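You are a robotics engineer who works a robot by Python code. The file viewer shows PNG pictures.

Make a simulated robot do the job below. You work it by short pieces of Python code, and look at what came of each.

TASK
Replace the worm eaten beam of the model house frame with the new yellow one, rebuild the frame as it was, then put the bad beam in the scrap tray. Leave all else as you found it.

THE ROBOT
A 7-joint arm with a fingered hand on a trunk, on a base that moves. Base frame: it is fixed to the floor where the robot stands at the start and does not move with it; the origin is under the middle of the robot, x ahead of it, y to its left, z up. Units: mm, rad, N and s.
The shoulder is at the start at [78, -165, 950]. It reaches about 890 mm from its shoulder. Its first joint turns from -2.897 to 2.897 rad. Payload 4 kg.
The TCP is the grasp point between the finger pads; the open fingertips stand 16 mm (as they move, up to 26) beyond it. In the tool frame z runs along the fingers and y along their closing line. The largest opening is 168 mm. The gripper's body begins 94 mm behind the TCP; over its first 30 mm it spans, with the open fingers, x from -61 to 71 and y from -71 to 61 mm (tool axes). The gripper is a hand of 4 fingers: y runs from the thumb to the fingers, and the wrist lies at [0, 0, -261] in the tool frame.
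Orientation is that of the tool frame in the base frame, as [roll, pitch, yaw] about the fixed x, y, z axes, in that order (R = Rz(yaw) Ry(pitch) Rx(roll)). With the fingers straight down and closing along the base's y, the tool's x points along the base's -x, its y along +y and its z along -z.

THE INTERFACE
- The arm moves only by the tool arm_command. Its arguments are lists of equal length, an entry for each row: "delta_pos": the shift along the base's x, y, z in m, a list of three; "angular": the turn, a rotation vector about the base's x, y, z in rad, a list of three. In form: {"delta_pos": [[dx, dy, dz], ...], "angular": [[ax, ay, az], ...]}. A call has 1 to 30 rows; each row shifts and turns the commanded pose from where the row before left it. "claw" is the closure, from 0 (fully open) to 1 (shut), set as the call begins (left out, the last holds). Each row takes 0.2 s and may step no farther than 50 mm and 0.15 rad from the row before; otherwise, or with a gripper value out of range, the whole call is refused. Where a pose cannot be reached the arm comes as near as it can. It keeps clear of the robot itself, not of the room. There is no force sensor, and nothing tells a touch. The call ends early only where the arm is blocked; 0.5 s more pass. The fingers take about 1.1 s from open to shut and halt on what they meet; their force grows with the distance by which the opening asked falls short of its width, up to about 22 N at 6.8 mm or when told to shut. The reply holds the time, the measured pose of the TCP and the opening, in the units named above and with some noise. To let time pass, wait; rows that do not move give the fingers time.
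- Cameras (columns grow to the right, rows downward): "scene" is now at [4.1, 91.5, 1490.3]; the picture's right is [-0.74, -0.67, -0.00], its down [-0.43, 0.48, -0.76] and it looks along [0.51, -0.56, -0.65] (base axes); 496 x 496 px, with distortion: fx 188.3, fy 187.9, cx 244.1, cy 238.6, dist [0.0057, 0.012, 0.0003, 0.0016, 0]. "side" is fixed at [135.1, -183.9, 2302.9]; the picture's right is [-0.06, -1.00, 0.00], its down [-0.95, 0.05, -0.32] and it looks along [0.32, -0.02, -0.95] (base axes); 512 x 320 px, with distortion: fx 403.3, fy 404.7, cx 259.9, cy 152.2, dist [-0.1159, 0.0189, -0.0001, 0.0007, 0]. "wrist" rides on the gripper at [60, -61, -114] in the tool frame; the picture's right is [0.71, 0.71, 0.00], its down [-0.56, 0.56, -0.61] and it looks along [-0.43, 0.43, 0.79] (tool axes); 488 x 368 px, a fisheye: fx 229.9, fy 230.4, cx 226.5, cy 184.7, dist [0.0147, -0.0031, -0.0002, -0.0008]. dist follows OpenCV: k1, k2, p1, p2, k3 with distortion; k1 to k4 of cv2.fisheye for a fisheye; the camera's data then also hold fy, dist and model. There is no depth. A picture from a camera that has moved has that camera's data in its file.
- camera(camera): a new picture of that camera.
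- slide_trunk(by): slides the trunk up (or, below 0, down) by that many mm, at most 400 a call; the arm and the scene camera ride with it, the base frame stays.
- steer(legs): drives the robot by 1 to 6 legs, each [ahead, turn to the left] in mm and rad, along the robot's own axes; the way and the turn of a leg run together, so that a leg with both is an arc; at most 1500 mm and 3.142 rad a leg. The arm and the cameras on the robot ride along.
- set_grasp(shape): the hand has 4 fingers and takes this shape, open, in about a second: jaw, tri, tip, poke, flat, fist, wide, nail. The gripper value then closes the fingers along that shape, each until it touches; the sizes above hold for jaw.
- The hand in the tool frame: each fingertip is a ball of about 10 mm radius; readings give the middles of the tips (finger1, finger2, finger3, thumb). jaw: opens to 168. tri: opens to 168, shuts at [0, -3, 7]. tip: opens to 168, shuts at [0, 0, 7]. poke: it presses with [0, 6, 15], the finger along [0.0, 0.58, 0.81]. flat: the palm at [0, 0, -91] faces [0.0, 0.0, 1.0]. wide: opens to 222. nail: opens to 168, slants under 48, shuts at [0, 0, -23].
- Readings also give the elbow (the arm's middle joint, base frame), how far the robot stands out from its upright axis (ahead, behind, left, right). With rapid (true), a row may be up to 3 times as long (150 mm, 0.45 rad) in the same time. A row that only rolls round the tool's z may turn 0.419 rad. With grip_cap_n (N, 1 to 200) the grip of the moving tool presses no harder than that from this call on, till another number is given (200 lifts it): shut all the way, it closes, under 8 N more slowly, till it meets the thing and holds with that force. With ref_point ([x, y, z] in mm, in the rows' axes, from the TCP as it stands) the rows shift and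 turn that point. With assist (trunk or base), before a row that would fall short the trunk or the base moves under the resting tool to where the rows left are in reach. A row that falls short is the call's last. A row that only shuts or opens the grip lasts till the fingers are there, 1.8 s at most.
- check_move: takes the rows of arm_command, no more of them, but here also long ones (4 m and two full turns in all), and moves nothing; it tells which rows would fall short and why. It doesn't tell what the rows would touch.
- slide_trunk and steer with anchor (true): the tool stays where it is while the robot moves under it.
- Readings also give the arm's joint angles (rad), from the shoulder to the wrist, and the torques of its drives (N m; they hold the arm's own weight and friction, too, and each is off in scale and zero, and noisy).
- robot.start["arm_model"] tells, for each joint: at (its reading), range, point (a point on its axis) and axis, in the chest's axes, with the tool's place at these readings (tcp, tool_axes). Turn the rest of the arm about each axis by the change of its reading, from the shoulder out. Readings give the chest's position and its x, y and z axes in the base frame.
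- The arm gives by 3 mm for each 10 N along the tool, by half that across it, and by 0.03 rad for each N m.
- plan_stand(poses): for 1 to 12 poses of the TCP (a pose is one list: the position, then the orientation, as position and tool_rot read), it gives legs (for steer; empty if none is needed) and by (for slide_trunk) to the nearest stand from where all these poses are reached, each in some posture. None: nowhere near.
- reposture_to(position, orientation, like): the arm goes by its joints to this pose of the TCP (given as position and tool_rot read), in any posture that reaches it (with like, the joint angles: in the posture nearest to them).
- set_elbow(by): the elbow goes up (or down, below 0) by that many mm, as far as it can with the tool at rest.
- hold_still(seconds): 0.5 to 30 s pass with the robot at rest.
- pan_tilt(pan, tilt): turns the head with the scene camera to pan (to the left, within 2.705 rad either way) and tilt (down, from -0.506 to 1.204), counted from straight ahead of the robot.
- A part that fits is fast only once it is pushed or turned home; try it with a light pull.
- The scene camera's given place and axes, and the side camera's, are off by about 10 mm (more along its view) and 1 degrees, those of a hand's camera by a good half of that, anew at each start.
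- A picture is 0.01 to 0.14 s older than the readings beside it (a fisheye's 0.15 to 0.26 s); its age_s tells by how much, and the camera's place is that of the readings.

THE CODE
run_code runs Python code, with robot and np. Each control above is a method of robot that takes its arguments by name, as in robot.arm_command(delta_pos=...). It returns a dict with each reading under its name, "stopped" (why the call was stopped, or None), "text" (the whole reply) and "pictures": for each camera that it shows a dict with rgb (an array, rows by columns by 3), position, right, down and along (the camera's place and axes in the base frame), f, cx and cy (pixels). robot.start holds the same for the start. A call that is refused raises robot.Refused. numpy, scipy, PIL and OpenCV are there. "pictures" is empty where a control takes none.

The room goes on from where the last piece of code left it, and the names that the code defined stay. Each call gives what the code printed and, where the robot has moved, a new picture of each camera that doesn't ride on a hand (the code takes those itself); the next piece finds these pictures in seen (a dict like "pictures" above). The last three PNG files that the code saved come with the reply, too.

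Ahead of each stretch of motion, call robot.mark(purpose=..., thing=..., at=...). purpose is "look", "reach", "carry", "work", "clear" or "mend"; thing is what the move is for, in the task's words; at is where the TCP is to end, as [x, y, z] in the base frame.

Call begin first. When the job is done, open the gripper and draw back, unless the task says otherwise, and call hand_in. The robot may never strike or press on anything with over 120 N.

Request:
begin()

```text
The code runs in /workdir/runs/start0.
time: 0.0
position: [201.0, -331.0, 1175.9]
tool_rot: [-3.141, 0.0, 3.14]
opening: 168.0
shape: jaw
fingertips: [[93.2, -1.0, 6.3], [0.3, 92.9, 7.0], [-92.7, 0.3, 6.5], [0.5, -92.8, 6.9]]
joint angles: [1.463, -0.531, -0.3, 1.466, 0.0, 1.976, -2.503]
joint torques: [0.03, -0.03, -3.79, -5.62, -0.02, -0.05, -0.01]
elbow: [53.1, -132.6, 1291.4]
trunk travel left (down, up): [-514.0, 76.0]
robot x, y, heading: [2.6, -2.3, -0.005]
stands out: [306.0, 255.0, 267.0, 436.0]
chest position: [-0.4, -0.4, 1029.1]
chest axes: [[1.0, 0.0, 0.0], [0.0, 1.0, 0.0001], [0.0, -0.0001, 1.0]]
head pan, tilt: [-0.838, 0.709]
at 0 s; pictures: scene, side
```

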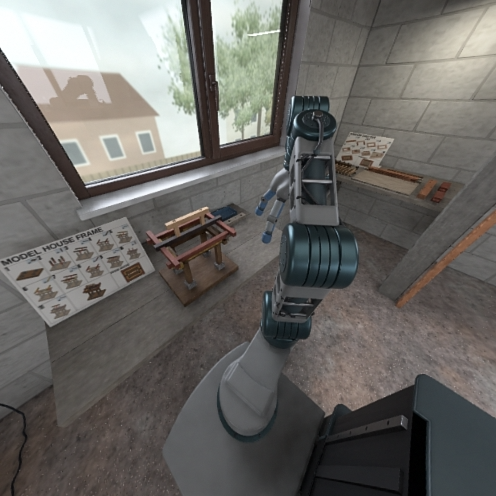

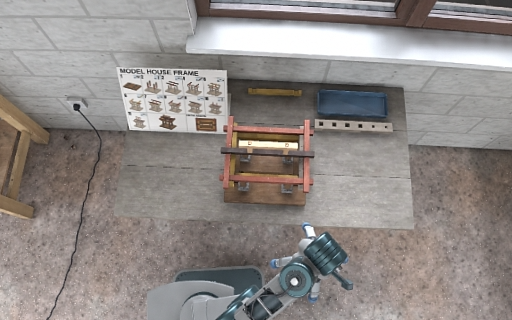

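```python
from PIL import Image
import cv2, json
print(robot.start.keys())
print(robot.start['arm_model'])
for k,p in robot.start['pictures'].items():
    print(k,{a:b for a,b in p.items() if a!='rgb'})
def crop(p,box,s,name):
    im=Image.fromarray(p['rgb'] if isinstance(p,dict) else p).crop(box)
    im=im.resize((int(im.width*s),int(im.height*s)),Image.BICUBIC)
    im.save(name)
P0=robot.start['pictures']
crop(P0['side'],(200,70,420,220),6,'a.png')
crop(P0['scene'],(130,180,260,320),8,'b.png')
crop(P0['side'],(110,55,240,145),9,'c.png')
```

```text
dict_keys(['stopped', 'text', 'time', 'position', 'tool_rot', 'opening', 'shape', 'fingertips', 'joint angles', 'joint torques', 'elbow', 'trunk travel left (down, up)', 'robot x, y, heading', 'stands out', 'chest position', 'chest axes', 'head pan, tilt', 'pictures', 'arm_model'])
{'at': [1.46276, -0.53041, -0.29967, 1.46608, -0.00017, 1.97501, -2.5028], 'range': [[-2.86234, 2.86234], [-2.35619, 2.35619], [-1.46608, 2.05949], [0.03491, 2.56563], [-1.46608, 1.46608], [-2.00713, 2.00713], [-3.00197, 3.00197]], 'point': [[60.0, 0.0, -159.7], [77.9, -165.0, -79.7], [77.9, -165.0, 0.1], [52.3, -130.4, 261.3], [159.8, -275.2, 377.5], [200.8, -330.4, 407.0], [200.8, -330.5, 337.0]], 'axis': [[0.0, -0.0001, -1.0], [0.0, -0.0001, -1.0], [0.8029, 0.5961, -0.0001], [0.8029, 0.5961, -0.0001], [0.2345, -0.3159, -0.9194], [0.8029, 0.5962, -0.0001], [0.0, -0.0001, -1.0]], 'slides': [False, False, False, False, False, False, False], 'tcp': [200.8, -330.5, 146.2], 'tool_axes': [[-1.0, 0.0, 0.0], [0.0, 1.0, -0.0001], [0.0, -0.0001, -1.0]]}
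scene {'position': array([   4.1,   91.5, 1490.3]), 'right': array([-7.437e-01, -6.686e-01, -1.000e-04]), 'down': array([-0.4348,  0.4837, -0.7596]), 'along': array([ 0.5079, -0.5648, -0.6504]), 'f': 188.3, 'cx': 244.1, 'cy': 238.6, 'fy': 187.9, 'dist': array([0.0057, 0.012 , 0.0003, 0.0016, 0.    ]), 'model': 'radial', 'age_s': 0.033}
wrist {'position': array([ 140.7, -393.6, 1290.5]), 'right': array([-7.069e-01,  7.073e-01, -6.000e-04]), 'down': array([0.5577, 0.558 , 0.6145]), 'along': array([ 0.435 ,  0.4341, -0.7889]), 'f': 229.9, 'cx': 226.5, 'cy': 184.7, 'fy': 230.4, 'dist': array([ 0.0147, -0.0031, -0.0002, -0.0008]), 'model': 'fisheye', 'age_s': 0.192}
side {'position': array([ 135.1, -183.9, 2302.9]), 'right': array([-0.0577, -0.9983,  0.    ]), 'down': array([-0.9463,  0.0547, -0.3185]), 'along': array([ 0.318 , -0.0184, -0.9479]), 'f': 403.3, 'cx': 259.9, 'cy': 152.2, 'fy': 404.7, 'dist': array([-1.159e-01,  1.890e-02, -1.000e-04,  7.000e-04,  0.000e+00]), 'model': 'radial', 'age_s': 0.06}
at 0 s; pictures: a.png, b.png, c.png
```

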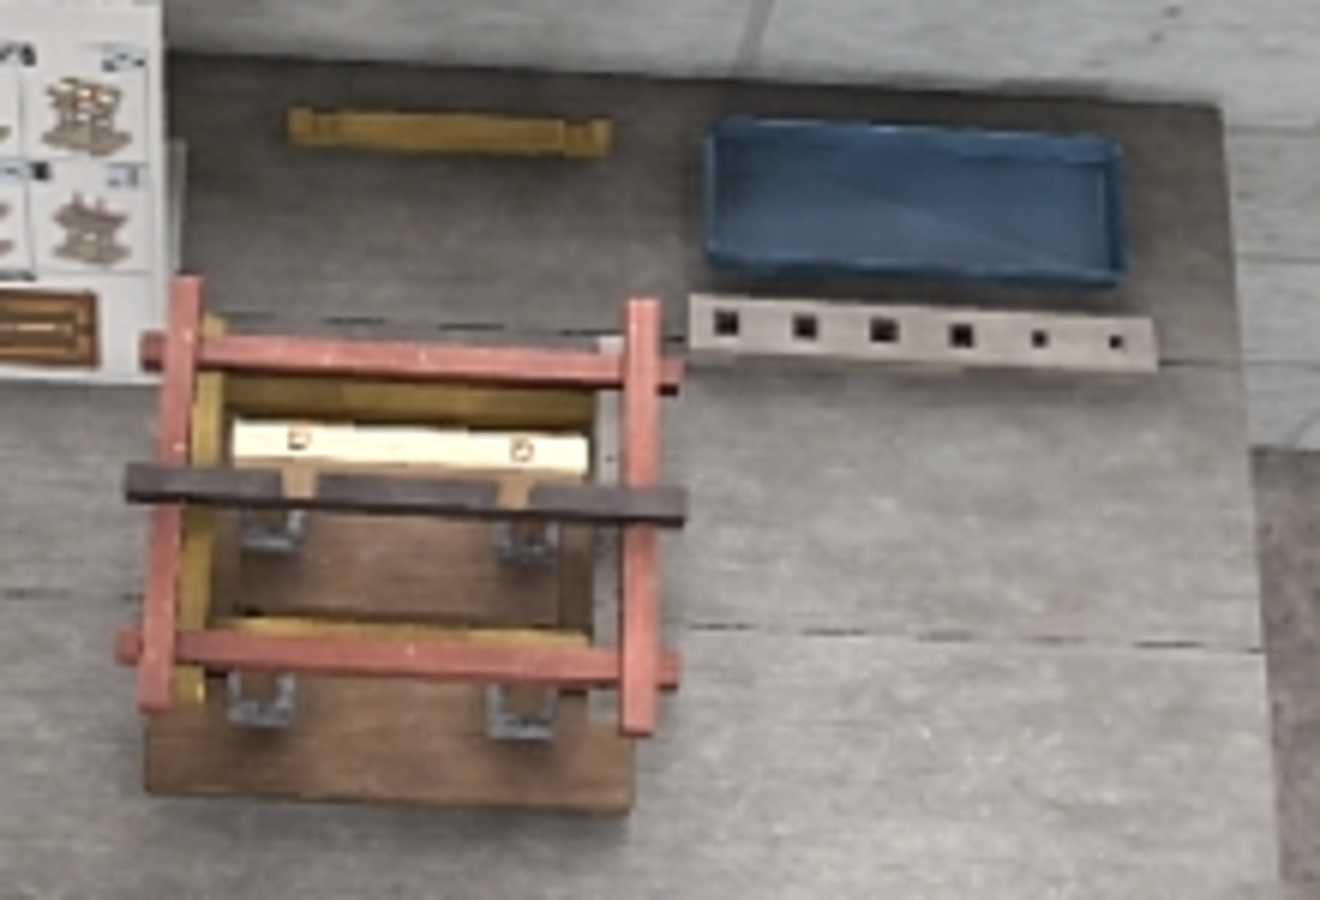

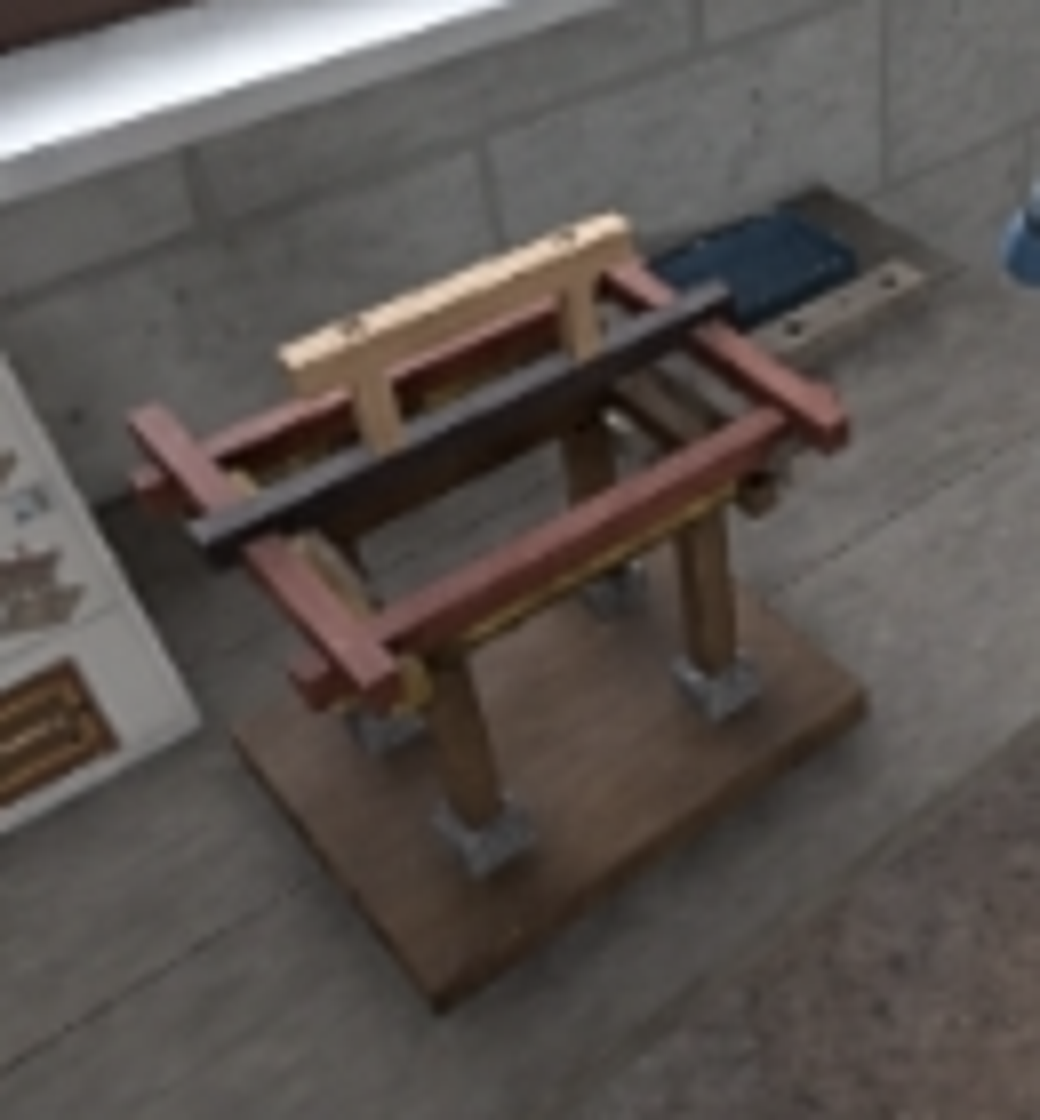

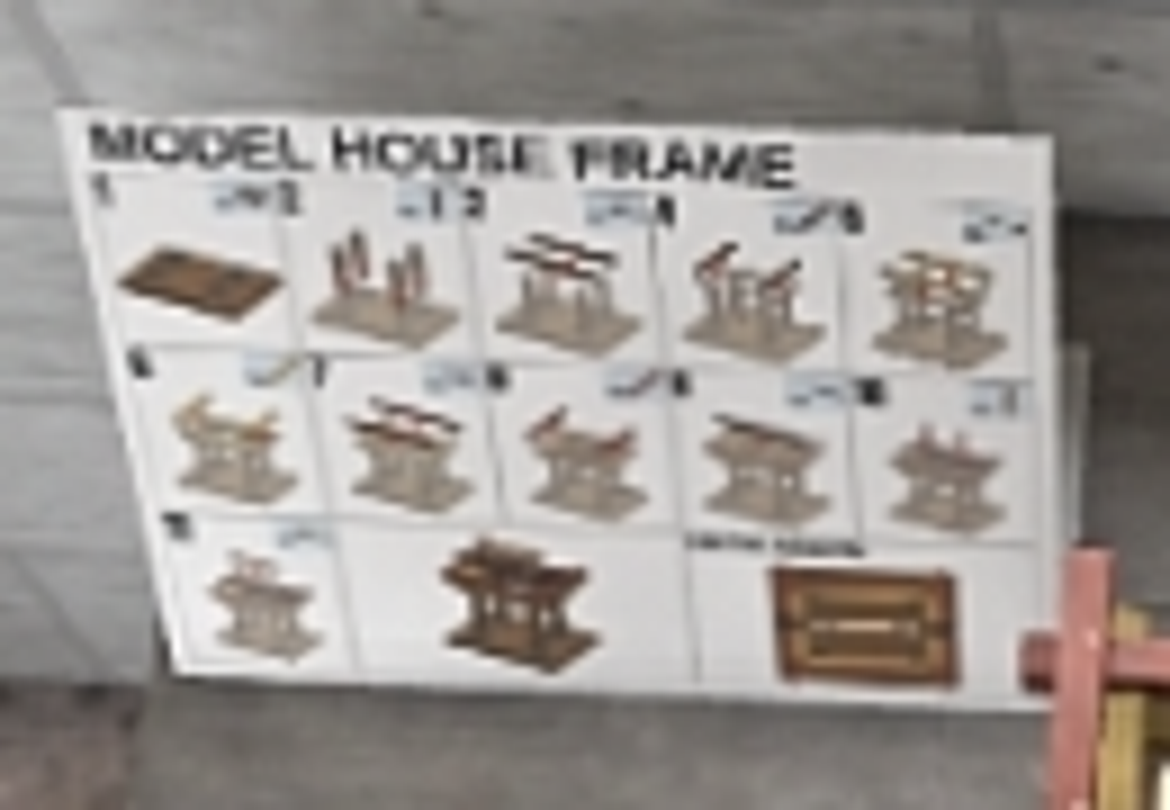

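```python
def grab(cam,n=1):
    ims=[];ps=[]
    for i in range(n):
        r=robot.camera(camera=cam); p=r['pictures'][cam]; ims.append(p['rgb'].astype(float)); ps.append(p)
    q=dict(p); q['rgb']=np.clip(np.mean(ims,0),0,255).astype(np.uint8); q['rgbf']=np.mean(ims,0)
    for k in ['position','right','down','along']:
        q[k]=np.mean([a[k] for a in ps],0)
    q['r']={a:b for a,b in r.items() if a not in('pictures','text')}
    return q
S0=grab('side',6); C0=grab('scene',6); W0=grab('wrist',3)
print(W0['r'])
crop(W0,(0,0,488,368),2.5,'a.png')
crop(S0,(210,105,330,215),10,'b.png')
crop(C0,(135,195,250,315),10,'c.png')
```

```text
{'stopped': None, 'taken': ''}
at 0 s; pictures: a.png, b.png, c.png
```

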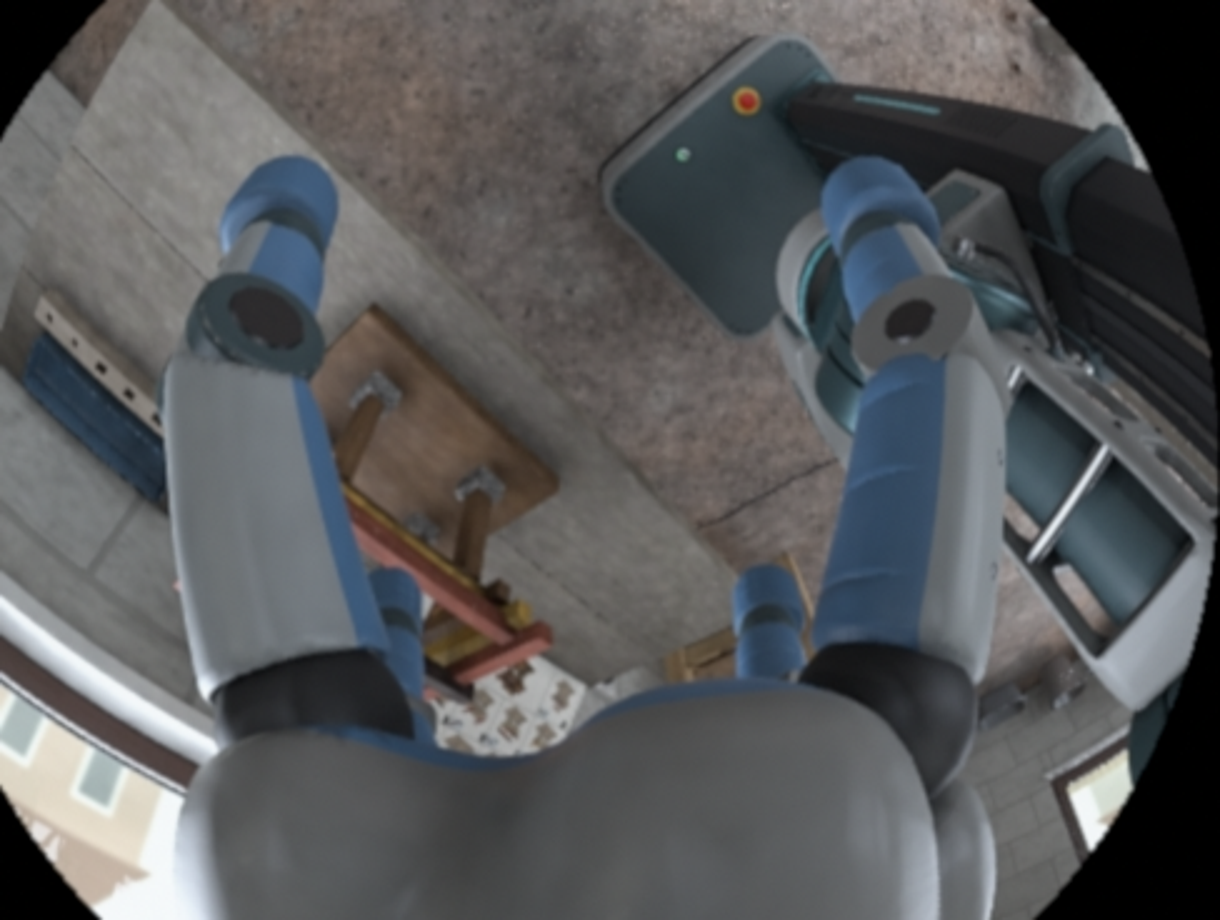

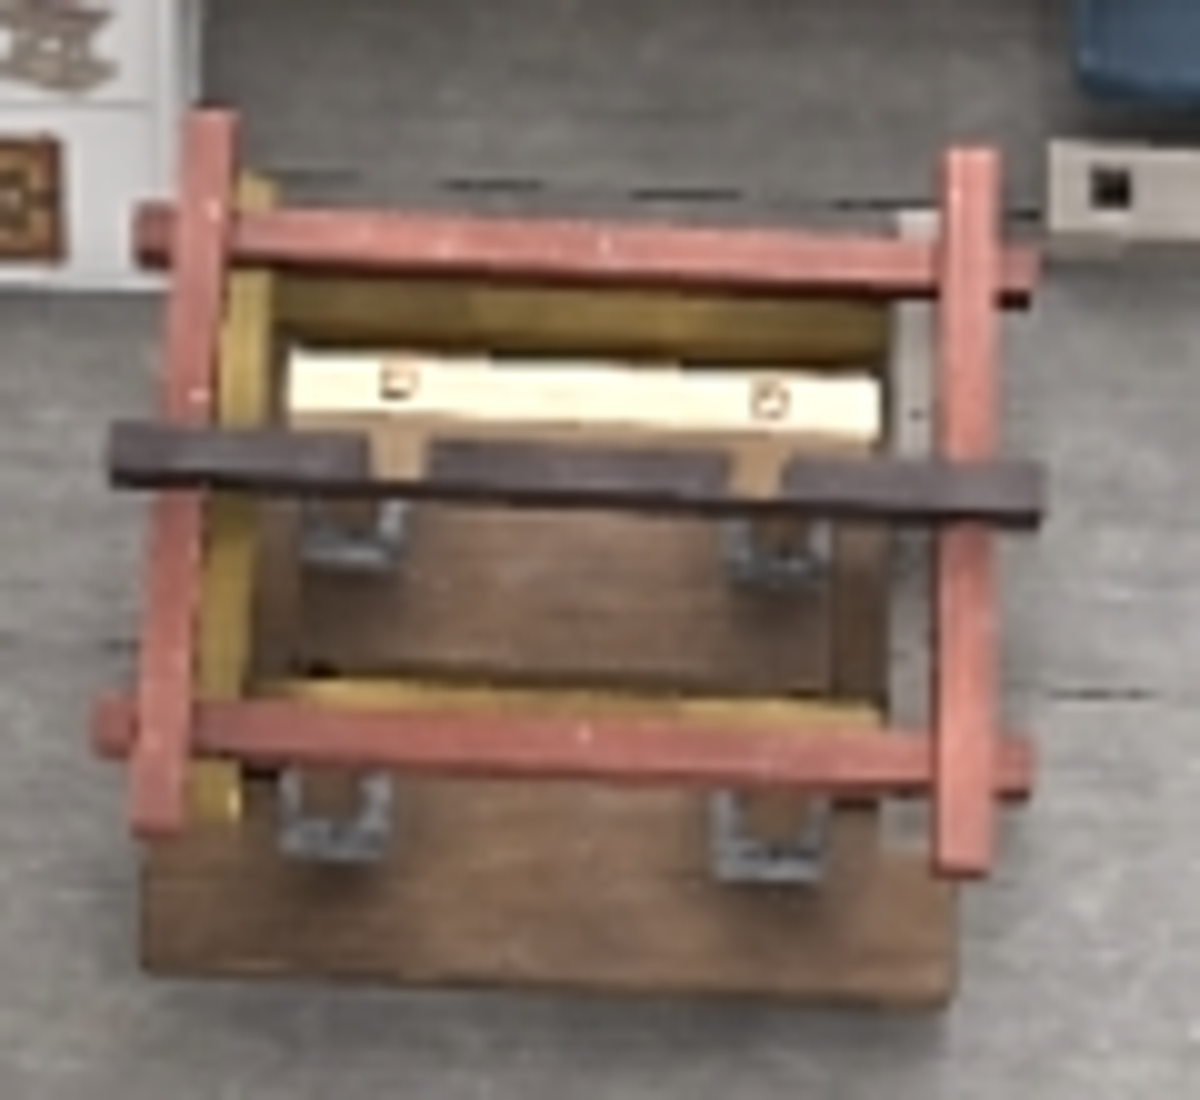

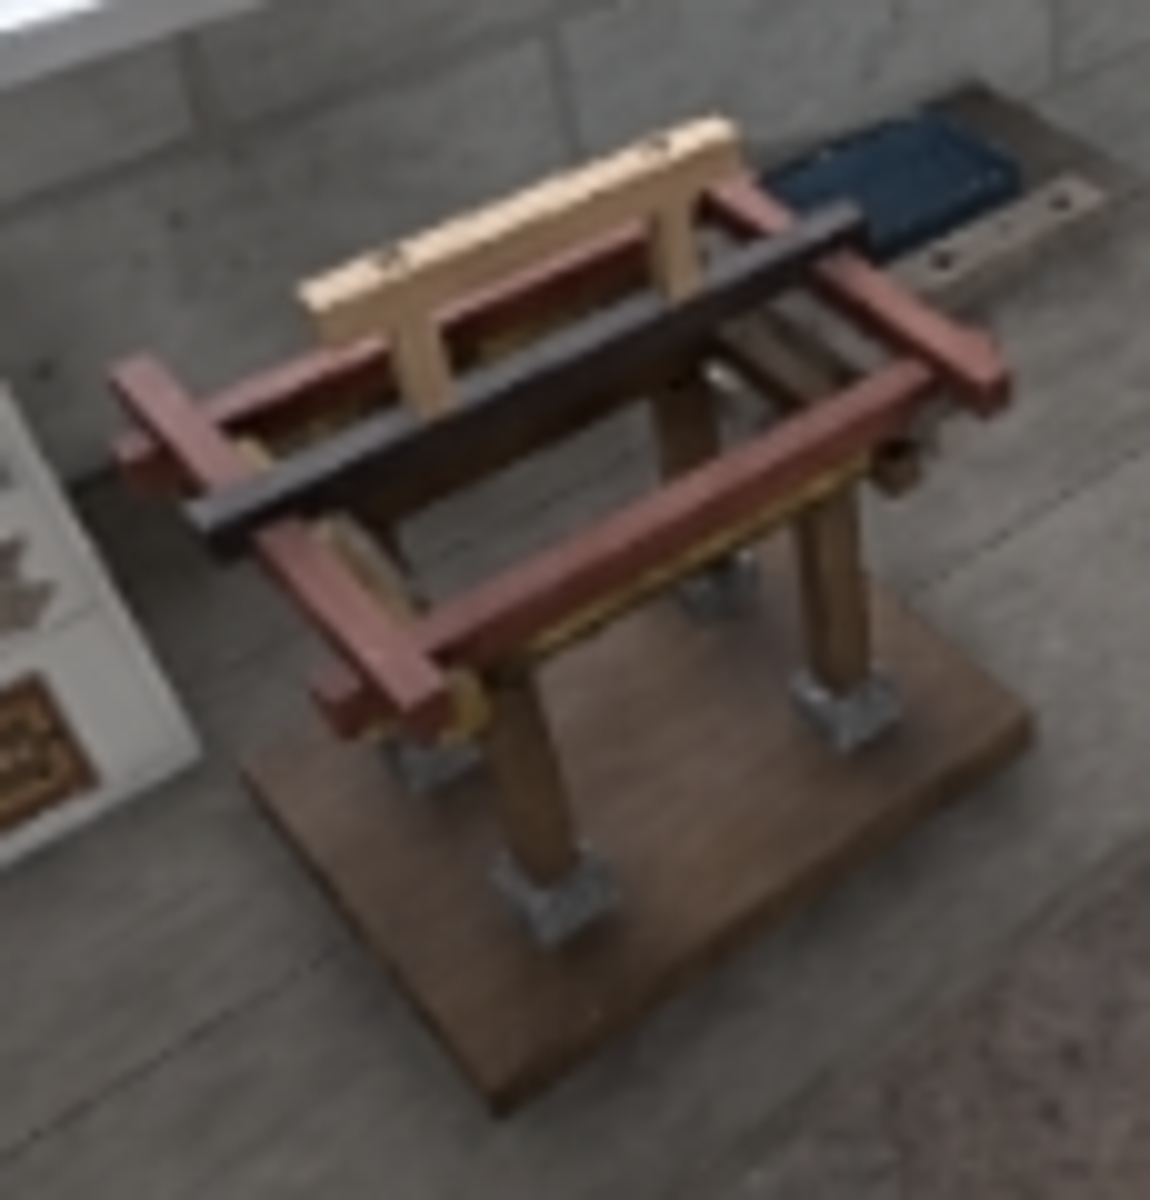

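```python
from scipy.spatial.transform import Rotation as Rot
from scipy.optimize import least_squares
np.set_printoptions(precision=2,suppress=True,linewidth=150)
def camR(p):
    R=np.array([p['right'],p['down'],p['along']],float)
    u,s,vt=np.linalg.svd(R); return u@vt
def proj(p,X):
    X=np.atleast_2d(np.array(X,float)); c=(X-p['position'])@camR(p).T
    d=p['dist']
    if p['model']=='fisheye':
        r=np.hypot(c[:,0],c[:,1]); th=np.arctan2(r,c[:,2])
        td=th*(1+d[0]*th**2+d[1]*th**4+d[2]*th**6+d[3]*th**8)
        x=c[:,0]/np.maximum(r,1e-9)*td; y=c[:,1]/np.maximum(r,1e-9)*td
    else:
        a=c[:,0]/c[:,2]; b=c[:,1]/c[:,2]; r2=a*a+b*b
        k=1+d[0]*r2+d[1]*r2**2+d[4]*r2**3
        x=a*k+2*d[2]*a*b+d[3]*(r2+2*a*a); y=b*k+d[2]*(r2+2*b*b)+2*d[3]*a*b
    return np.c_[p['f']*x+p['cx'],p['fy']*y+p['cy']]
def ray(p,uv):
    x=(uv[0]-p['cx'])/p['f']; y=(uv[1]-p['cy'])/p['fy']; d=p['dist']
    if p['model']=='fisheye':
        td=np.hypot(x,y); th=td
        for i in range(20): th=td/(1+d[0]*th**2+d[1]*th**4+d[2]*th**6+d[3]*th**8)
        v=np.array([x/td*np.sin(th),y/td*np.sin(th),np.cos(th)])
    else:
        a,b=x,y
        for i in range(30):
            r2=a*a+b*b;k=1+d[0]*r2+d[1]*r2**2+d[4]*r2**3
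            a,b=(x-2*d[2]*a*b-d[3]*(r2+2*a*a))/k,(y-d[2]*(r2+2*b*b)-2*d[3]*a*b)/k
        v=np.array([a,b,1.]); v/=np.linalg.norm(v)
    return camR(p).T@v
def onz(p,uv,z):
    v=ray(p,uv); return p['position']+v*(z-p['position'][2])/v[2]
def tri(obs):
    A=np.zeros((3,3));b=np.zeros(3)
    for p,uv in obs:
        v=ray(p,uv);M=np.eye(3)-np.outer(v,v);A+=M;b+=M@p['position']
    X=np.linalg.solve(A,b)
    return X,[np.round(proj(p,X)[0]-uv,1) for p,uv in obs]
def cp(box,s,u,v): return np.array([box[0]+u/s-0.5,box[1]+v/s-0.5])
bs=(210,105);bc=(135,195)
pts={'ridgeL':((288,380),(310,300)),'ridgeR':((882,408),(728,122)),'tenL':((398,381),(393,261)),'tenR':((770,400),(657,146)),
'darkL':((110,447),(197,520)),'darkR':((1042,485),(852,208)),'redLfar':((211,110),(130,362)),'redLnear':((157,822),(428,703)),
'redRnear':((965,865),(990,372)),'baseNL':((142,962),(497,1092)),'baseNR':((953,995),(1032,712)),'rackhole':(None,None)}
for k,(a,b) in pts.items():
    if a is None: continue
    print(k,*tri([(S0,cp(bs,10,*a)),(C0,cp(bc,10,*b))]))
print(tri([(S0,cp((200,70),6,1115,342)),(C0,cp(bc,10,1060,203))]))
print(tri([(S0,cp((200,70),6,1222,105)),(C0,cp(bc,10,975,82))]))
print(tri([(S0,cp(bs,10,142,962)),(C0,cp(bc,10,497,1092)),(W0,cp((0,0),2.5,557,483))]))
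print(tri([(S0,cp(bs,10,953,995)),(C0,cp(bc,10,1032,712)),(W0,cp((0,0),2.5,372,308))]))
```

```text
ridgeL [ 584.77 -134.59 1082.23] [array([-1.7, -0.9]), array([ 1.9, -0.1])]
ridgeR [ 569.3  -322.65 1078.83] [array([-2.7, -2. ]), array([2.6, 0.1])]
tenL [ 583.18 -169.2  1082.16] [array([-2. , -1.1]), array([ 2.1, -0. ])]
tenR [ 571.88 -287.   1082.57] [array([-2.5, -1.7]), array([2.4, 0.1])]
darkL [ 588.7  -70.7 1014.7] [array([-1.7, -0.8]), array([ 1.9, -0.2])]
darkR [ 564.68 -382.34 1008.39] [array([-2.8, -2.3]), array([2.7, 0.1])]
redLfar [ 717.45 -106.78 1000.46] [array([-2.1, -0.9]), array([ 2.1, -0.1])]
redLnear [462.2  -82.08 998.91] [array([-1.6, -0.9]), array([ 1.8, -0.2])]
redRnear [ 438.26 -344.84 1000.95] [array([-2.9, -2.8]), array([3.1, 0.2])]
baseNL [462.58 -57.68 778.84] [array([-1.5, -0.9]), array([ 1.7, -0.2])]
baseNR [ 440.6  -365.89  767.75] [array([-2.5, -2.5]), array([2.7, 0.2])]
(array([ 751.03, -730.82,  757.91]), [array([-3.5, -3.2]), array([2.8, 0.1])])
(array([ 948.26, -849.93,  728.34]), [array([-4.3, -3.5]), array([3. , 0.1])])
(array([480.57, -63.97, 734.7 ]), [array([ 1. , -3.1]), array([2.5, 1.7]), array([2.1, 2.1])])
(array([ 445.98, -376.26,  746.56]), [array([-0.5, -2.9]), array([3.3, 1.2]), array([0.9, 3.1])])
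at 0 s; pictures: none, as the robot has not moved
```

```python
from PIL import ImageDraw
def toolR(r): return Rot.from_euler('xyz',r['tool_rot']).as_matrix()
def view(p,box,s,name,pts=None,segs=None,gain=1.0,gamma=1.0,grid=None):
    a=p['rgbf'] if 'rgbf' in p else p['rgb'].astype(float)
    a=np.clip(255*(np.clip(a*gain,0,255)/255)**gamma,0,255).astype(np.uint8)
    im=Image.fromarray(a).crop(box); im=im.resize((int(im.width*s),int(im.height*s)),Image.BICUBIC)
    d=ImageDraw.Draw(im)
    f=lambda uv:((uv[0]+.5-box[0])*s,(uv[1]+.5-box[1])*s)
    if pts is not None:
        for uv in proj(p,pts):
            x,y=f(uv); d.ellipse((x-3,y-3,x+3,y+3),outline=(0,255,0))
    if segs is not None:
        for sg in segs:
            A,B=np.array(sg[0]),np.array(sg[1]); col=sg[2] if len(sg)>2 else (0,255,0)
            uv=proj(p,A+(B-A)*np.linspace(0,1,16)[:,None]); d.line([f(q) for q in uv],fill=col)
    if name: im.save(name)
    return im
r0=robot.start
tips=np.array(r0['position'])+np.array(r0['fingertips'])@toolR(r0).T
view(S0,(250,200,380,320),8,'a.png',pts=tips)
view(C0,(230,150,340,270),8,'b.png',pts=tips)
view(S0,(150,0,450,150),4,'c.png')
print(tips)
```

```text
[[ 107.8  -331.86 1169.6 ]
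 [ 200.85 -238.1  1168.84]
 [ 293.7  -330.85 1169.4 ]
 [ 200.35 -423.8  1169.05]]
at 0 s; pictures: a.png, b.png, c.png
```

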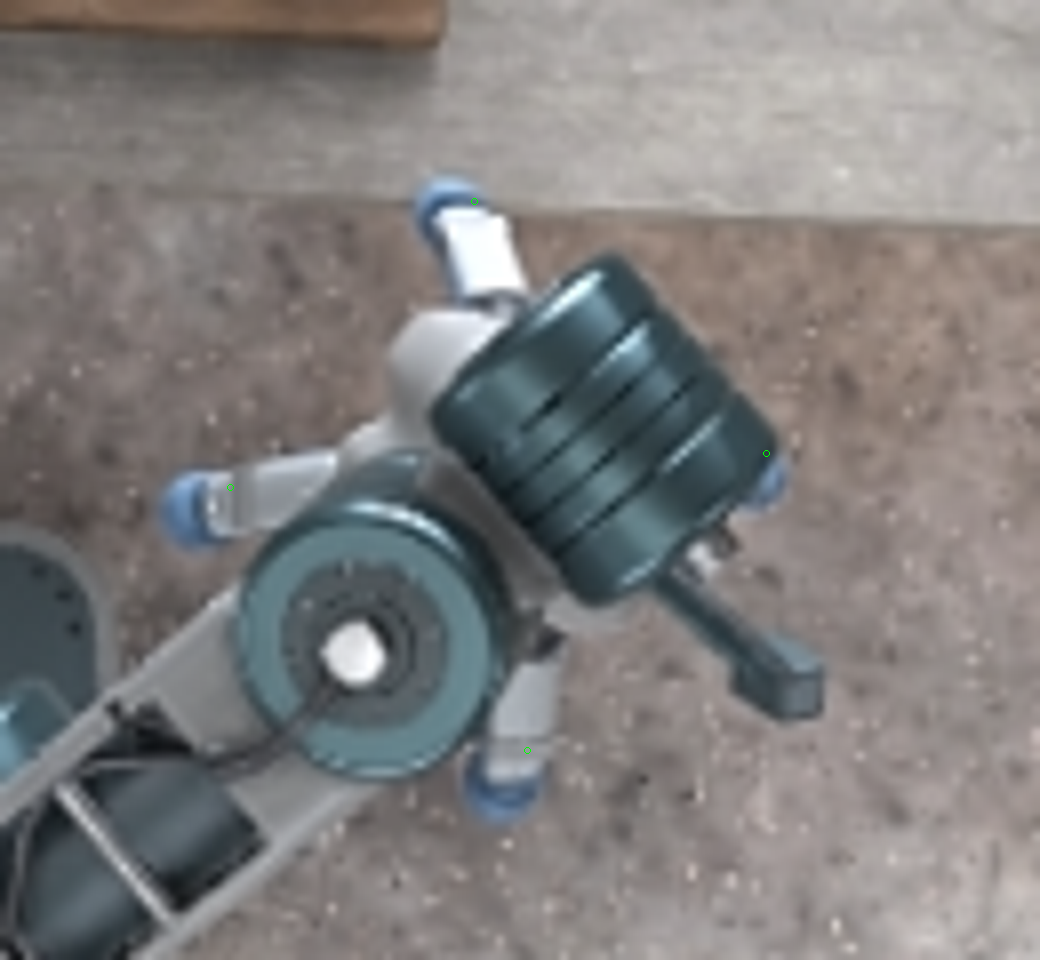

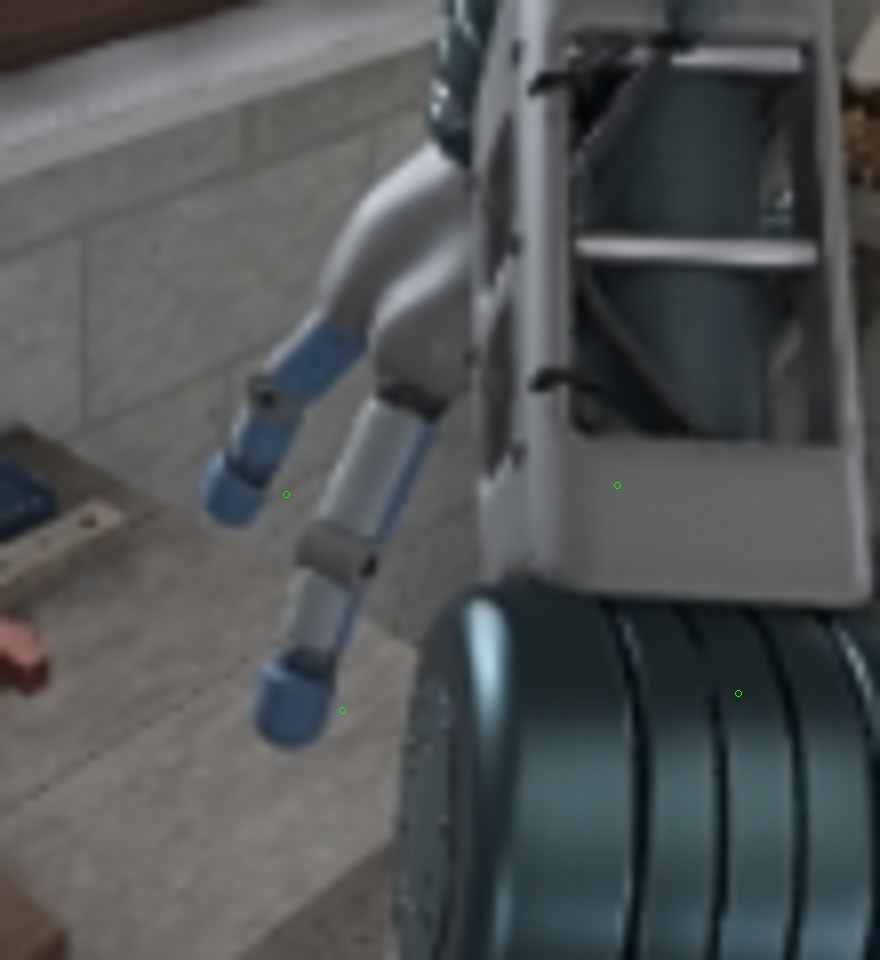

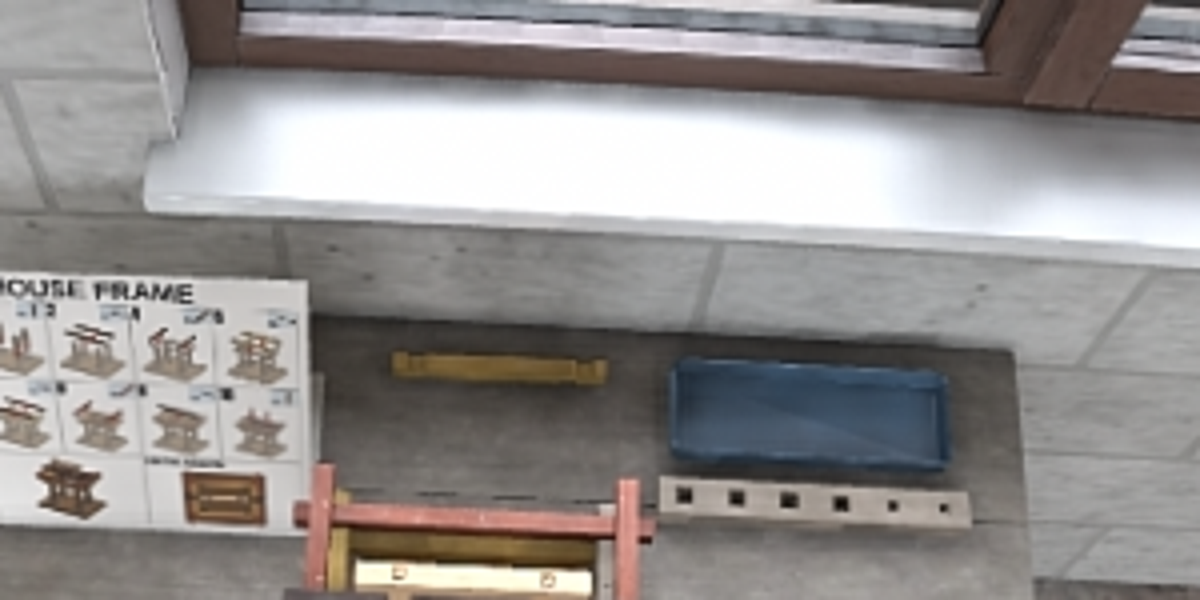

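```python
def corr(p,x):
    # x: 3 pos, 3 rot in the camera's own axes
    q=dict(p); R=camR(p); q['position']=p['position']+R.T@x[:3]
    R2=(R.T@Rot.from_rotvec(x[3:6]).as_matrix()).T
    q['right'],q['down'],q['along']=R2; return q
obs={}
for k,(a,b) in pts.items():
    if a is None: continue
    obs[k]=[('s',cp(bs,10,*a)),('c',cp(bc,10,*b))]
obs['baseNL'].append(('w',cp((0,0),2.5,557,483))); obs['baseNR'].append(('w',cp((0,0),2.5,372,308)))
obs['hole6']=[('s',cp((200,70),6,1115,342)),('c',cp(bc,10,1060,203)),('w',cp((0,0),2.5,50,318))]
obs['tabFR']=[('s',cp((200,70),6,1222,105)),('c',cp(bc,10,975,82))]
obs['tabNR']=[('s',np.array([413.5,228.5])),('w',cp((0,0),2.5,158,0))]
obs['sill']=[('s',cp((150,0),4,146,198)),('c',np.array([79.,213.]))]
obs['redLnear'].append(('w',cp((0,0),2.5,549,640)))
fix=[('s',cp((250,200),8,455,212),tips[2]),('s',cp((250,200),8,200,510),tips[1]),('s',cp((250,200),8,505,783),tips[0]),('s',cp((250,200),8,750,475),tips[3]),
('c',cp((230,150),8,232,498),tips[2]),('c',cp((230,150),8,292,712),tips[1]),
('w',cp((0,0),2.5,290,203),tips[3]),('w',cp((0,0),2.5,870,203),tips[0]),('w',cp((0,0),2.5,392,592),tips[2]),('w',cp((0,0),2.5,765,590),tips[1])]
base={'s':S0,'c':C0,'w':W0}; keys=list(obs)
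print(proj(W0,tips)*2.5)
def res(x):
    cams={k:corr(base[k],x[6*i:6*i+6]) for i,k in enumerate('scw')}
    o=[]
    for j,k in enumerate(keys):
        X=x[18+3*j:21+3*j]
        for c,uv in obs[k]: o+=list((proj(cams[c],X)[0]-uv)/(0.7 if c!='w' else 1.5))
    for c,uv,X in fix: o+=list((proj(cams[c],X)[0]-uv)/(1.0 if c!='w' else 4))
    for i,sg in enumerate([1,1,.6]): o+=list(x[6*i:6*i+3]/(10*sg))+list(x[6*i+3:6*i+6]/(0.017*sg))
    P={k:x[18+3*j:21+3*j] for j,k in enumerate(keys)}
    for a,b in [('ridgeL','ridgeR'),('darkL','darkR'),('redLfar','redLnear'),('redLnear','redRnear'),('baseNL','baseNR'),('tabFR','tabNR')]: o.append((P[a][2]-P[b][2])/2)
    return np.array(o)
x0=np.r_[np.zeros(18),np.concatenate([tri([(base[c],uv) for c,uv in obs[k]])[0] for k in keys])]
s=least_squares(res,x0,x_scale='jac',loss='soft_l1'); x=s.x
print(s.cost); CS,CC,CW=x[:6].copy(),x[6:12].copy(),x[12:18].copy()
for c in (CS,CC,CW): print(c[:3],np.degrees(c[3:]))
for j,k in enumerate(keys): print(k,x[18+3*j:21+3*j])
Sc=corr(S0,CS)
zt=x[18+3*keys.index('tabFR')+2]
for n,uv,h in [('newL',(290,123),18),('newR',(612,137),18),('trayFL',(712,118),30),('trayFR',(1122,140),30),('trayNL',(705,265),30),('trayNR',(1125,283),30),('rackNL',(690,345),25),('rackNR',(1157,365),25),('tabF',(450,70),0),('sheetNR',(165,383),0)]:
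    print(n,onz(Sc,cp((200,70),6,*uv),zt+h))
print(onz(Sc,(115,217),zt),onz(Sc,(127,131),zt))
```

```text
[[866.85 200.11]
 [760.03 592.73]
 [382.53 594.48]
 [280.71 199.23]]
6.4178145475206065
[ 2.77  6.31 14.46] [ 0.48  0.26 -0.35]
[ 3.93 -3.43 -6.6 ] [-0.31  1.42  0.3 ]
[-1.71  0.78 -2.11] [0.15 0.04 0.25]
ridgeL [ 587.9  -149.67 1073.  ]
ridgeR [ 568.94 -338.77 1072.88]
tenL [ 585.51 -184.52 1073.87]
tenR [ 572.39 -303.02 1075.68]
darkL [ 594.39  -85.73 1000.98]
darkR [ 564.34 -399.71 1000.83]
redLfar [ 722.83 -123.01  987.67]
redLnear [465.77 -96.43 987.49]
redRnear [ 439.32 -363.48  987.78]
baseNL [474.64 -74.54 740.53]
baseNR [ 444.21 -388.03  740.72]
hole6 [ 750.97 -756.19  745.27]
tabFR [ 952.67 -882.69  707.85]
tabNR [ 327.36 -817.52  707.79]
sill [ 967.76   28.67 1045.16]
newL [ 958.07 -188.02  725.85]
newR [ 935.38 -419.84  725.85]
trayFL [ 941.16 -491.65  737.85]
trayFR [ 911.02 -789.57  737.85]
trayNL [ 826.08 -474.63  737.85]
trayNR [ 798.62 -773.09  737.85]
rackNL [ 768.17 -458.85  732.85]
rackNR [ 737.41 -787.86  732.85]
tabF [1005.42 -307.82  707.85]
sheetNR [768.35 -91.61 707.85]
[435.13 366.19 707.85] [801.88 335.99 707.85]
at 0 s; pictures: none, as the robot has not moved
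```

```python
Cc=corr(C0,CC); Wc=corr(W0,CW)
segs=[]
for z,col in [(1045,(255,0,0)),(1000,(0,255,0)),(950,(0,0,255))]:
    A=onz(Sc,cp((150,0),4,146,198),z);B=onz(Sc,cp((150,0),4,1195,250),z); print(z,A,B); segs.append((A,B,col))
view(Cc,(50,120,300,260),5,'a.png',segs=segs)
view(Wc,(0,100,150,368),4,'b.png',segs=segs)
view(Sc,(170,0,260,100),10,'c.png',segs=segs,gamma=2.0)
```

```text
1045 [ 967.84   28.63 1045.  ] [ 874.02 -924.9  1045.  ]
1000 [ 998.06   36.43 1000.  ] [ 900.85 -951.64 1000.  ]
950 [1031.64   45.09  950.  ] [ 930.65 -981.36  950.  ]
at 0 s; pictures: a.png, b.png, c.png
```

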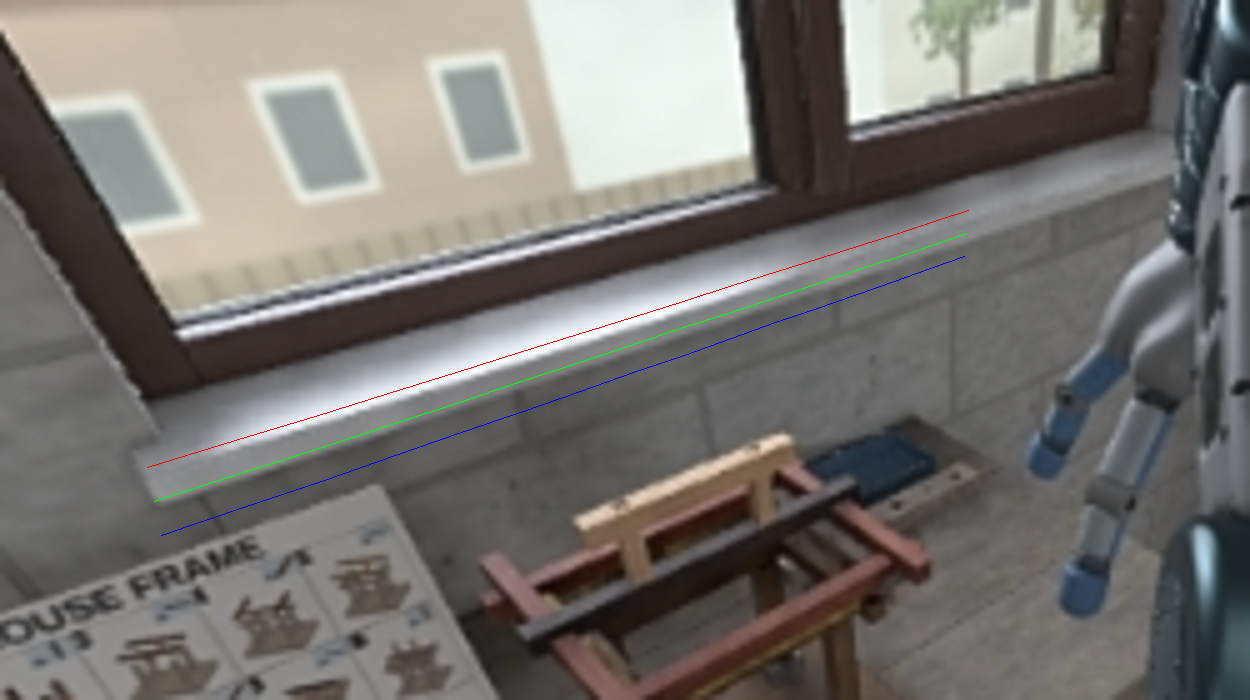

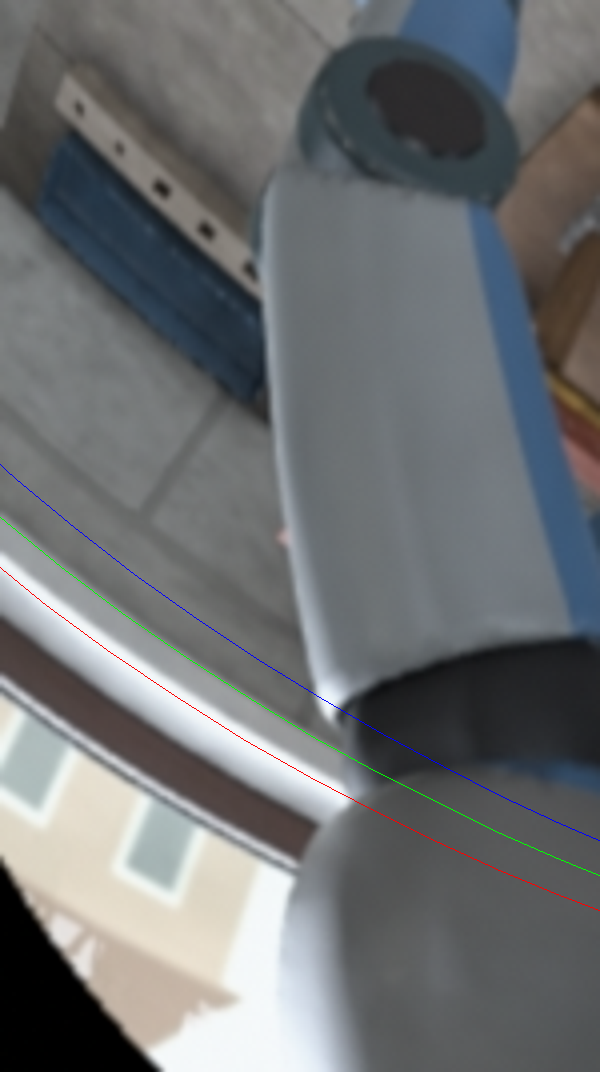

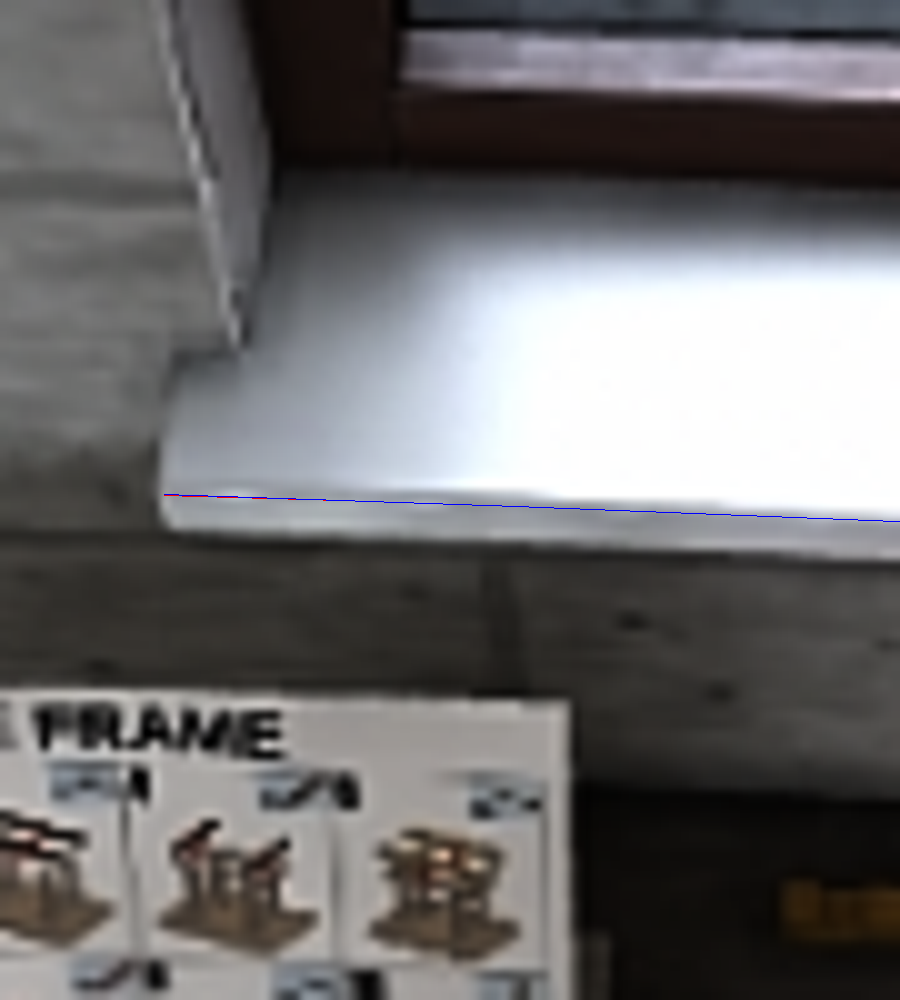

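```python
TH=np.radians(-5.6); F0=np.array([580.,-243.,0])
def Rz(a): return Rot.from_rotvec([0,0,a]).as_matrix()
def FW(u,v,z): return F0+Rz(TH)@np.array([u,v,0.])+np.array([0,0,z])
def WF(X): return Rz(-TH)@(np.array(X,float)-F0)
Rdown=np.diag([-1.,1,-1])
def handR(camdir,tilt=0):
    # camdir: direction (frame axes, deg) in which the wrist camera stands out; tilt: wrist leans toward the camera
    a0=np.arctan2(-1,-1)
    R=Rz(TH+np.radians(camdir)-a0)@Rdown
    c=Rz(TH+np.radians(camdir))@np.array([1.,0,0])
    ax=np.cross([0,0,1.],c)
    return Rot.from_rotvec(ax*np.radians(tilt)).as_matrix()@R
def eul(R): return list(Rot.from_matrix(R).as_euler('xyz'))
for n,X in [('new',(946.7,-304,726)),('tray',(869,-632,738)),('rack',(768,-459,733)),('tabNR',(327,-817,708)),('tabNL',(435,366,708)),('sill',(980,32,1027)),('tabF',(1005,-308,708))]: print(n,WF(X))
poses=[list(FW(0,0,1060))+eul(handR(180)),list(FW(-100,0,970))+eul(handR(180)),list(FW(100,0,970))+eul(handR(180)),list(FW(0,135,1030))+eul(handR(270)),list(FW(0,-135,980))+eul(handR(270)),
 list(FW(160,-390,725))+eul(handR(180)),list(FW(-160,-390,725))+eul(handR(180)),list(FW(371,-25,725))+eul(handR(180,27)),list(FW(326,-359,735))+eul(handR(180,20))]
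poses=[[float(a) for a in p] for p in poses]
print(robot.plan_stand(poses=poses))
print(robot.check_move(delta_pos=[[0.38,0.09,0]],angular=[[0,0,-0.88]]))
view(Sc,(130,200,380,320),5,'a.png')
for z in (200,300): print([onz(Sc,uv,z) for uv in [(176,272),(262,270)]])
for z in (200,300): print([onz(Wc,cp((0,0),2.5,*uv),z) for uv in [(605,180),(775,35),(740,335)]])
print([onz(Cc,uv,800) for uv in [(245,343),(163,450),(195,385),(325,420)]])
```

```text
new [370.9  -24.93 726.  ]
tray [ 325.58 -358.94  738.  ]
rack [ 208.18 -196.62  733.  ]
tabNR [-195.78 -595.95  708.  ]
tabNL [-203.74  591.94  708.  ]
sill [ 371.26  312.72 1027.  ]
tabF [429.31 -23.22 708.  ]
{'stopped': None, 'text': 'legs: [[0.0, -0.785], [318.2, 0.0], [0.0, 1.047]]\nby: 0.0', 'legs': [[0.0, -0.785], [318.2, 0.0], [0.0, 1.047]], 'by': 0.0, 'pictures': {}}
{'stopped': None, 'text': 'would fall short: row 1 (row 1: joint 6 at its end (1 is at the shoulder); short by 104.0 mm and 0.244 rad; the last pose is in reach with the trunk moved by 50.0 mm; with assist the robot looks for a place from which the rows are in reach)\nfingertips at the last pose, as now bent (base frame): [[522.0, -169.0, 1169.0], [652.0, -181.0, 1169.0], [640.0, -312.0, 1169.0], [509.0, -300.0, 1169.0]]', 'would fall short': 'row 1 (row 1: joint 6 at its end (1 is at the shoulder); short by 104.0 mm and 0.244 rad; the last pose is in reach with the trunk moved by 50.0 mm; with assist the robot looks for a place from which the rows are in reach)', 'fingertips at the last pose, as now bent (base frame)': [[522.0, -169.0, 1169.0], [652.0, -181.0, 1169.0], [640.0, -312.0, 1169.0], [509.0, -300.0, 1169.0]], 'pictures': {}}
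[array([239.38, 217.71, 200.  ]), array([ 229.31, -215.23,  200.  ])]
[array([234.31, 198.34, 300.  ]), array([ 224.72, -213.86,  300.  ])]
[array([ 222.78, -212.8 ,  200.  ]), array([-205.26, -213.33,  200.  ]), array([236.23, 222.03, 200.  ])]
[array([ 215.34, -229.5 ,  300.  ]), array([-173.53, -229.99,  300.  ]), array([227.55, 165.53, 300.  ])]
[array([ 157.56, -110.37,  800.  ]), array([155.17, 199.41, 800.  ]), array([195.24,  73.69, 800.  ]), array([-123.55, -107.68,  800.  ])]
at 0 s; pictures: scene, side, a.png
```

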